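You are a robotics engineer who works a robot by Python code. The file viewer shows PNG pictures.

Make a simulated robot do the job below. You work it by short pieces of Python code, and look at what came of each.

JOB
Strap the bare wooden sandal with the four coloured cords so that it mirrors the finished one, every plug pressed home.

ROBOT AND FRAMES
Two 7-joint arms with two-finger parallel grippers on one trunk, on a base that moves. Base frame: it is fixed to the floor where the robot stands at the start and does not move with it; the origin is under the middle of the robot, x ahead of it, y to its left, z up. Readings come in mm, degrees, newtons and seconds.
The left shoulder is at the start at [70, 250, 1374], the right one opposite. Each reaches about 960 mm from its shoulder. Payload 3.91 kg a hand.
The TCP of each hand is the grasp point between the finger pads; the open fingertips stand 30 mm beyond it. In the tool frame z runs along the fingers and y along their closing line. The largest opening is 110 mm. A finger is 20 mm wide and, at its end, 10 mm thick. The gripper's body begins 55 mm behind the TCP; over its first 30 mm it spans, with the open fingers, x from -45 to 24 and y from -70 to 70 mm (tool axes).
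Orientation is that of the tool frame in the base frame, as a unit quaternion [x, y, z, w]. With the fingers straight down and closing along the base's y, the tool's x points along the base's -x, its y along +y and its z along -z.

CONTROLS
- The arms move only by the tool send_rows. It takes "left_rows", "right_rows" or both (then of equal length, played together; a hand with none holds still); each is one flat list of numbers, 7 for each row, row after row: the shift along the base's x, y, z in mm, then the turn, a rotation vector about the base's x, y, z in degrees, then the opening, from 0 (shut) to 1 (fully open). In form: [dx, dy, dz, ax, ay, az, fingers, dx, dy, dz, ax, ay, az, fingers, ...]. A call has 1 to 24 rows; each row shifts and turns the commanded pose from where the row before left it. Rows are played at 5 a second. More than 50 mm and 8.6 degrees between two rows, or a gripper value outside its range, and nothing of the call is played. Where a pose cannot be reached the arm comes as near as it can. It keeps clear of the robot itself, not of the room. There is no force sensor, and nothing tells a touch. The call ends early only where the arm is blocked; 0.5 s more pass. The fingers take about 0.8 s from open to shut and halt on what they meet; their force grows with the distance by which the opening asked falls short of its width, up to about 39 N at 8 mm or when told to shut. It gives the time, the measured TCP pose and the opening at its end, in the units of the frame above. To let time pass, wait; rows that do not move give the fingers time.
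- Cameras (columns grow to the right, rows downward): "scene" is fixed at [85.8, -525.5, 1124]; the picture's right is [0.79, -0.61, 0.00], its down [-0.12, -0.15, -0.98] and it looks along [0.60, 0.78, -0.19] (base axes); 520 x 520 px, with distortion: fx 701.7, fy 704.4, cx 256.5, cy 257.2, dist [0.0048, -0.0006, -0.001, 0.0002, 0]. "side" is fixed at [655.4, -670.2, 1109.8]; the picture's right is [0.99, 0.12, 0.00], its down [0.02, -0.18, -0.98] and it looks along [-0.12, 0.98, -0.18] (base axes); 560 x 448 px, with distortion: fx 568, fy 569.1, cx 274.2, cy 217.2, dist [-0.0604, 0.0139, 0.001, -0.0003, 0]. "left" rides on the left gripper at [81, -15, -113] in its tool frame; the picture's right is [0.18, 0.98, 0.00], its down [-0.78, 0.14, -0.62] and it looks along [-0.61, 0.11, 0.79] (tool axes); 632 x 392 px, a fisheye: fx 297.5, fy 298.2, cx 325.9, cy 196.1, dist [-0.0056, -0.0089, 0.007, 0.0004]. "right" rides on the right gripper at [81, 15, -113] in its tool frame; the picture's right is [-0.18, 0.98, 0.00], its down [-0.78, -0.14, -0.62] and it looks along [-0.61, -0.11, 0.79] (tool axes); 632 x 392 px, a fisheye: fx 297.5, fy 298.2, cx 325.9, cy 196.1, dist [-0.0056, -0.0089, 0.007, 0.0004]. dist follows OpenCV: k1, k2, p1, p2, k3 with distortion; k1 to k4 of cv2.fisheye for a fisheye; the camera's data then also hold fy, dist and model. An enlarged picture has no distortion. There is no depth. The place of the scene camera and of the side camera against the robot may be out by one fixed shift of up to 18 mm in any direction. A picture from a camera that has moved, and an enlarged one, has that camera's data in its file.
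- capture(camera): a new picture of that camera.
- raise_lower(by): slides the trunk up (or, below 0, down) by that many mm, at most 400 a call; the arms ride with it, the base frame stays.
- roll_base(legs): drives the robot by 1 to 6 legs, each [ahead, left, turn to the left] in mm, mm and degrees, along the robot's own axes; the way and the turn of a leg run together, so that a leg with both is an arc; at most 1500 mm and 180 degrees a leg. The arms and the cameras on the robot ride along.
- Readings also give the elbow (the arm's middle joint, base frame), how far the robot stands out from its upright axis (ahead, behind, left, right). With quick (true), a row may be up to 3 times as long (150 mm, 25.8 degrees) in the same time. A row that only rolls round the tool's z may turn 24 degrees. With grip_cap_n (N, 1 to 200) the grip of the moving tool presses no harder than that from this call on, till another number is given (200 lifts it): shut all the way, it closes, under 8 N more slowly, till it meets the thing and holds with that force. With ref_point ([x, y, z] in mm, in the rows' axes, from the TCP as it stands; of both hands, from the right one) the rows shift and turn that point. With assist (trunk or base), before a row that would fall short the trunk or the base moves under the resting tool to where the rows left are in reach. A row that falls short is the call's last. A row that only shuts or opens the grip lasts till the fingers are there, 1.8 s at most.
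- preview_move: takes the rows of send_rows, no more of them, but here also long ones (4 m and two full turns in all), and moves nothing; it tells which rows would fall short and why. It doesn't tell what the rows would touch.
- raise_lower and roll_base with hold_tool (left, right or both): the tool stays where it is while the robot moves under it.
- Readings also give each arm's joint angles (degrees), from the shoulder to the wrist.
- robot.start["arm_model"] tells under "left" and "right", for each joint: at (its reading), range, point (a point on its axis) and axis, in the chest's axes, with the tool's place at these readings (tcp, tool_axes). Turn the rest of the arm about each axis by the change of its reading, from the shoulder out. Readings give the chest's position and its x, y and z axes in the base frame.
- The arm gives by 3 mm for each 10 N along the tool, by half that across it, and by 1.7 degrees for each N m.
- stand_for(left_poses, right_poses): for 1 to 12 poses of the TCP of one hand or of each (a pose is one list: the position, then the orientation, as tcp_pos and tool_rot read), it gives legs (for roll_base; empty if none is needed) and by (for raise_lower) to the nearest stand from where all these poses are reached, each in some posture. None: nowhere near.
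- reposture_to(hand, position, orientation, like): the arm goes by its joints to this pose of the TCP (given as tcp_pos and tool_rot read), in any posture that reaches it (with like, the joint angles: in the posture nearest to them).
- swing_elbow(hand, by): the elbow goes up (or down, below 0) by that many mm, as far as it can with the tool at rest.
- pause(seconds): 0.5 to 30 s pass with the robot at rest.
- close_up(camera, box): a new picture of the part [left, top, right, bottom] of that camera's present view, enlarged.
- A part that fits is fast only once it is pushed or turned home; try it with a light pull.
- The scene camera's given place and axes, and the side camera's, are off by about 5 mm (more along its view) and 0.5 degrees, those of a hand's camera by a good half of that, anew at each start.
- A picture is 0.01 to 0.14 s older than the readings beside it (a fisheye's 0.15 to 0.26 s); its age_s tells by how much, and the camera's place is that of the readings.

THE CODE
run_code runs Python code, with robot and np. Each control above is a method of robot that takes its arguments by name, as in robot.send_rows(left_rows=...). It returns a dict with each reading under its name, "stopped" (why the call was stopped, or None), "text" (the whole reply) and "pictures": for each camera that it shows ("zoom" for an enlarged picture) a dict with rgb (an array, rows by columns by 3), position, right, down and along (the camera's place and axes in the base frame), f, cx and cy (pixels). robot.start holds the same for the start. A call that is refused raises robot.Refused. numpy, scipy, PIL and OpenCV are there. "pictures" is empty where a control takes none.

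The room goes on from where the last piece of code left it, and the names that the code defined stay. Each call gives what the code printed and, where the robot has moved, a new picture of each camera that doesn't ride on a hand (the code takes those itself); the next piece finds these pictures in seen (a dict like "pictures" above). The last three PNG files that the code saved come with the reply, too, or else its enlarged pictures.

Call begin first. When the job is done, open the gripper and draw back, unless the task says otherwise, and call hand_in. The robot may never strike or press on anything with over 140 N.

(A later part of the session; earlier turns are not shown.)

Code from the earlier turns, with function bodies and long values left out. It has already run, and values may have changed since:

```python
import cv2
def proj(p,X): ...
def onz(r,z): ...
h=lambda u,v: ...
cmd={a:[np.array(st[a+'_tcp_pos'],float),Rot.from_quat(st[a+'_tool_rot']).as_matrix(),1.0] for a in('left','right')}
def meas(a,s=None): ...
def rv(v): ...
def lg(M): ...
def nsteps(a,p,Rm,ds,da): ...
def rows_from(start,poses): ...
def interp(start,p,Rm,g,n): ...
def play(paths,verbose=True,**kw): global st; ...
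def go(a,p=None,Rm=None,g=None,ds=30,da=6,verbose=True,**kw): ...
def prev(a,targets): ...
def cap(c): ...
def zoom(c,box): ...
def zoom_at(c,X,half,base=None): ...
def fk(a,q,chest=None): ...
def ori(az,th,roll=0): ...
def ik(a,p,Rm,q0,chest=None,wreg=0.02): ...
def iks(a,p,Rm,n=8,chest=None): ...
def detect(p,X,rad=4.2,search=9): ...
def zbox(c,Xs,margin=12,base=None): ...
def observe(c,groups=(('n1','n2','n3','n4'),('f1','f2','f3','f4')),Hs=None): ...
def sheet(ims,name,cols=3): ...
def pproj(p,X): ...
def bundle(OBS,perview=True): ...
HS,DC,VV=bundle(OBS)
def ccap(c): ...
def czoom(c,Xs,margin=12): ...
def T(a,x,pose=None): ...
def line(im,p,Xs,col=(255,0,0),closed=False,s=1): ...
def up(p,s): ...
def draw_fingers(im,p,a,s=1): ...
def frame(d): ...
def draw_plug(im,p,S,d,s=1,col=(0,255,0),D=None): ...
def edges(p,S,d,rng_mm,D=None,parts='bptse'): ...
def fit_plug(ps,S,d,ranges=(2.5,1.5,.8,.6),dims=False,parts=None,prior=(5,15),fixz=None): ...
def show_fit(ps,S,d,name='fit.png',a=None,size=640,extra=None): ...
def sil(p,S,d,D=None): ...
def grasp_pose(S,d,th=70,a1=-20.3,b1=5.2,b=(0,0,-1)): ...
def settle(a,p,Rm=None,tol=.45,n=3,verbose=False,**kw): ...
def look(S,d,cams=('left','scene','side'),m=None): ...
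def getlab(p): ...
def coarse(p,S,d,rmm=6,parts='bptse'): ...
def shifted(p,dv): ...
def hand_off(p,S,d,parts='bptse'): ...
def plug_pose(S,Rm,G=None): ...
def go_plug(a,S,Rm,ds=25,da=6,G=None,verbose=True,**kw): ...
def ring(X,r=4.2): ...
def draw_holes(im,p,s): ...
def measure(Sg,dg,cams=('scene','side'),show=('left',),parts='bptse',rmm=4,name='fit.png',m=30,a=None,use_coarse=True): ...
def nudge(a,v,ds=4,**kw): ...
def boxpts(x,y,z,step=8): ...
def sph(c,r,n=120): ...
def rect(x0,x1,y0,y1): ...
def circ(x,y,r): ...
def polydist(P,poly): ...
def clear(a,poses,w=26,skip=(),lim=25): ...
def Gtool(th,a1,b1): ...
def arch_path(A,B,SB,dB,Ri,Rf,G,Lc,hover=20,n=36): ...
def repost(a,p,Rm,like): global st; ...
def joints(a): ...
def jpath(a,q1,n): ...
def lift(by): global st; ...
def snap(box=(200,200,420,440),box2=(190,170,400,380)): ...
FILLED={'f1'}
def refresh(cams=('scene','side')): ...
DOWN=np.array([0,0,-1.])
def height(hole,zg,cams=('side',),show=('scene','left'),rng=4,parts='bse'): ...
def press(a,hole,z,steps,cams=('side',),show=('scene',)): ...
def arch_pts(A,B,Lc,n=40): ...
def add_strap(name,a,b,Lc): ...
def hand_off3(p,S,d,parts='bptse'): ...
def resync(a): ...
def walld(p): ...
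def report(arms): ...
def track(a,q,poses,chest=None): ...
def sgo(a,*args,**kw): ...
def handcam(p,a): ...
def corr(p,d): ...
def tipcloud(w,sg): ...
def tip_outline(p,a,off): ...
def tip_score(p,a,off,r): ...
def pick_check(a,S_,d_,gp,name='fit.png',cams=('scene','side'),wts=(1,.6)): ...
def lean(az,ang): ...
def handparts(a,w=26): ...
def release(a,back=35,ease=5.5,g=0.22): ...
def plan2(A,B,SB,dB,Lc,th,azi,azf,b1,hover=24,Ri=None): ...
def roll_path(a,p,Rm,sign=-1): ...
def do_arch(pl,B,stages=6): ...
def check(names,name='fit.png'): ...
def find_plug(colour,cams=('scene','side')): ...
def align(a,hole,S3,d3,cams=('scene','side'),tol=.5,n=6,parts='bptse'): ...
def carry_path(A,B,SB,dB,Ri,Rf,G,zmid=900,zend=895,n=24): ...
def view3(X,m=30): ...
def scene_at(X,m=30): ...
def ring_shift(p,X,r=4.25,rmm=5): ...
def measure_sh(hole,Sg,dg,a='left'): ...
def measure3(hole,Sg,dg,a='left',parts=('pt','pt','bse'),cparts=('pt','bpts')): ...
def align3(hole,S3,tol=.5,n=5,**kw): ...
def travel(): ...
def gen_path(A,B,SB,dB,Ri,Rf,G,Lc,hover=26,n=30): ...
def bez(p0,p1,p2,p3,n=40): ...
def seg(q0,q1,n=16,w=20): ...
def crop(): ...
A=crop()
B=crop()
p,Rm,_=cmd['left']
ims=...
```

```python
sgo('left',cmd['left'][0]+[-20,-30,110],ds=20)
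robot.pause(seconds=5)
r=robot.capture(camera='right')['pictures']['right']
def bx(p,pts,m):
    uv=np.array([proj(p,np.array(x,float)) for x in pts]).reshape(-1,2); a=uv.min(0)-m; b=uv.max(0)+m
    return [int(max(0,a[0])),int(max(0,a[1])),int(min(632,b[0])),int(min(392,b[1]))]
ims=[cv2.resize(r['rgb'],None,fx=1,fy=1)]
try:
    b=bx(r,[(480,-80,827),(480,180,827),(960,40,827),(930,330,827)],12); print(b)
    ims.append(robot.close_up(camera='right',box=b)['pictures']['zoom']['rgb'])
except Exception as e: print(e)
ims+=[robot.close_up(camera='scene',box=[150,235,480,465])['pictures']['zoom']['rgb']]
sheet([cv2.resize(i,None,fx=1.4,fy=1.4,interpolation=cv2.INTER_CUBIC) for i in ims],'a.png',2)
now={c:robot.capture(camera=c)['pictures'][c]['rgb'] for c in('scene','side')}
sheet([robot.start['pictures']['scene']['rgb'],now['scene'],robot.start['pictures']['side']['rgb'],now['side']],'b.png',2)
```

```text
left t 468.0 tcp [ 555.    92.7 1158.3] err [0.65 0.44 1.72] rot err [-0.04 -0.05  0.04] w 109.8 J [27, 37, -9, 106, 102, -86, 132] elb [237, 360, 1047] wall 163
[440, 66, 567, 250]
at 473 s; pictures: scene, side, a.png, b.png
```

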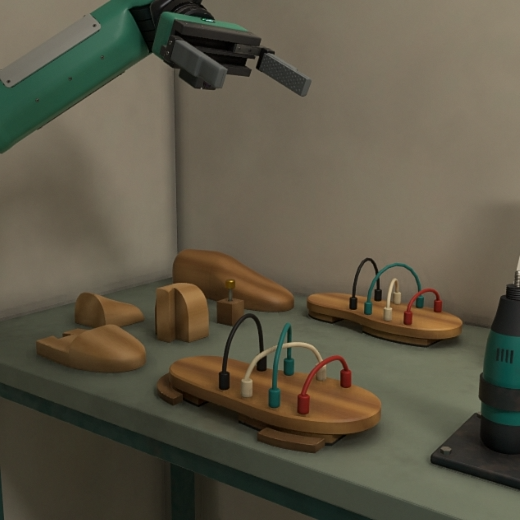

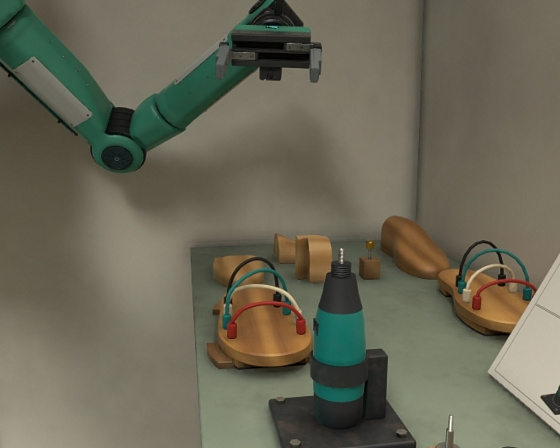

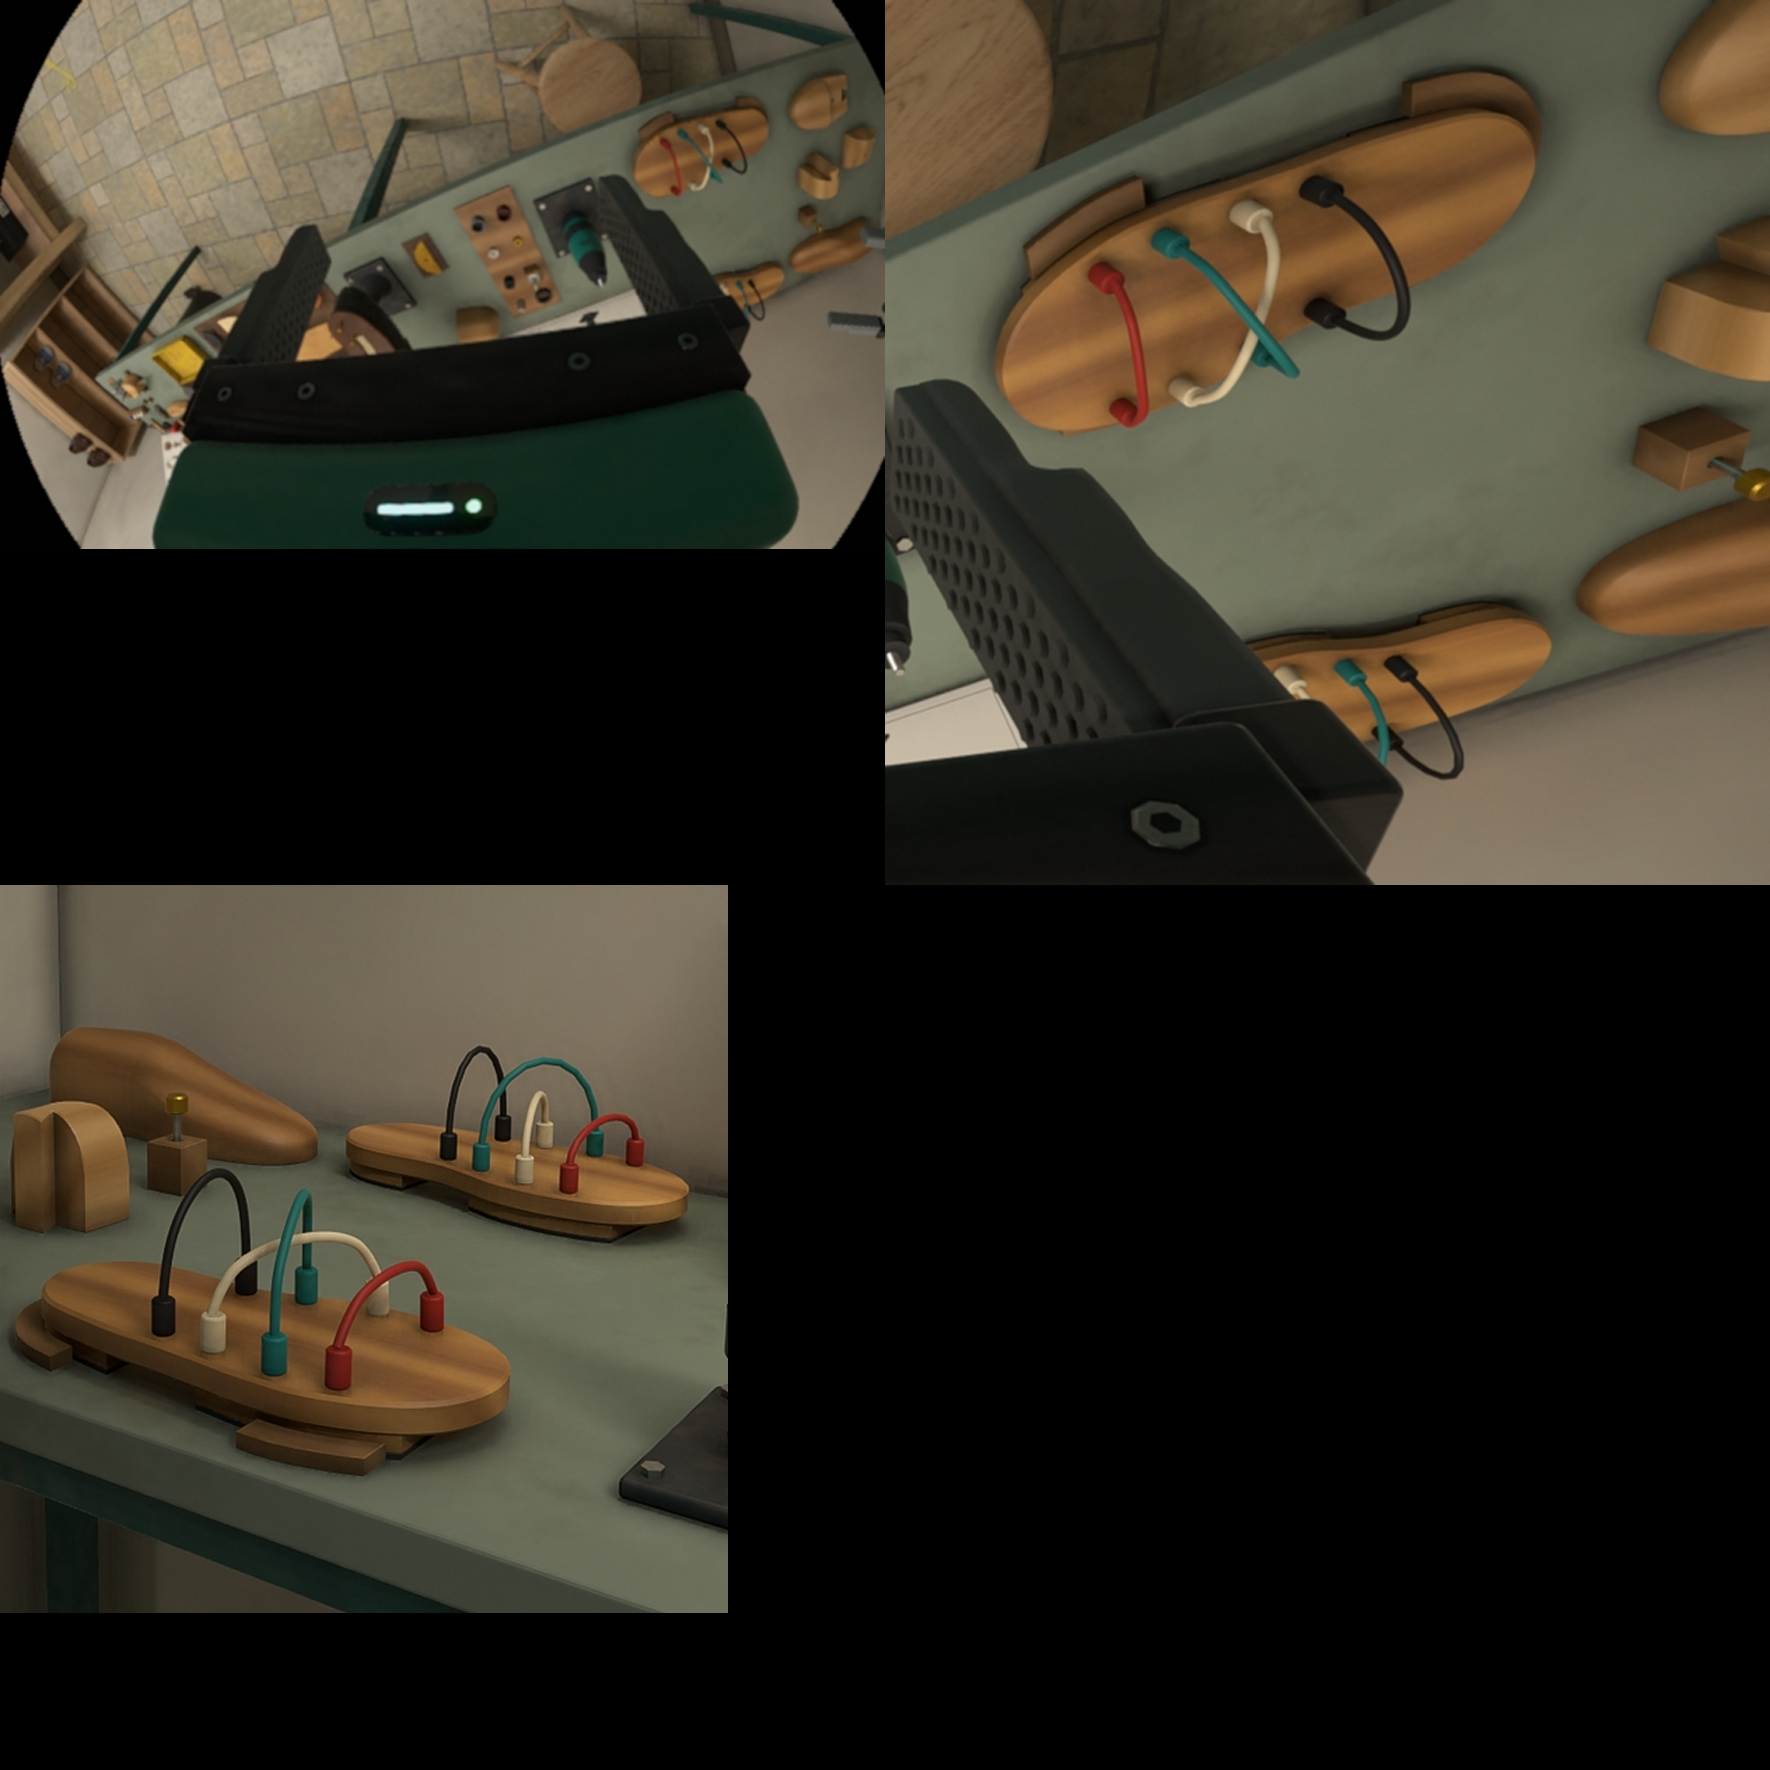

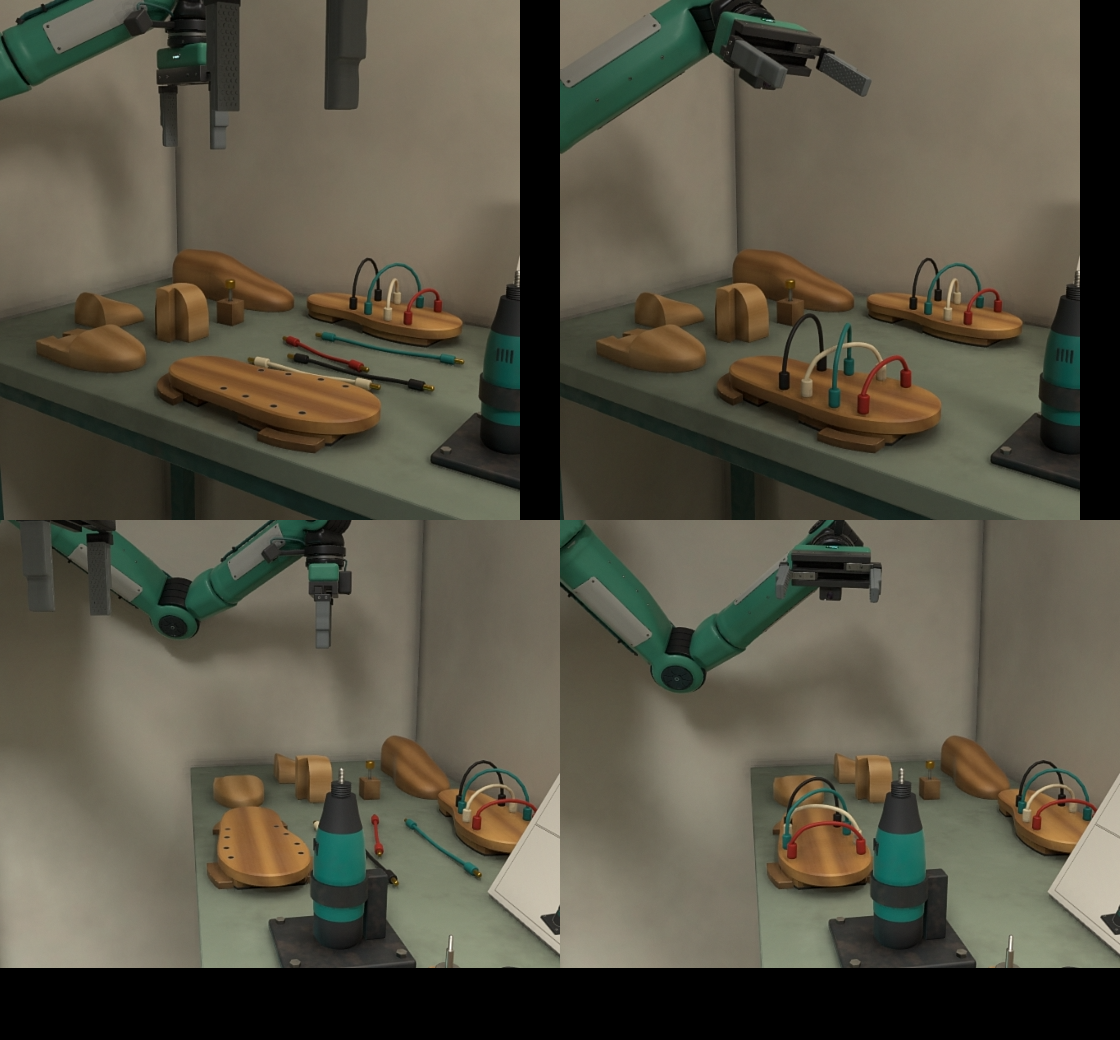

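Request:
hand_in()

```text
Handed in.
```

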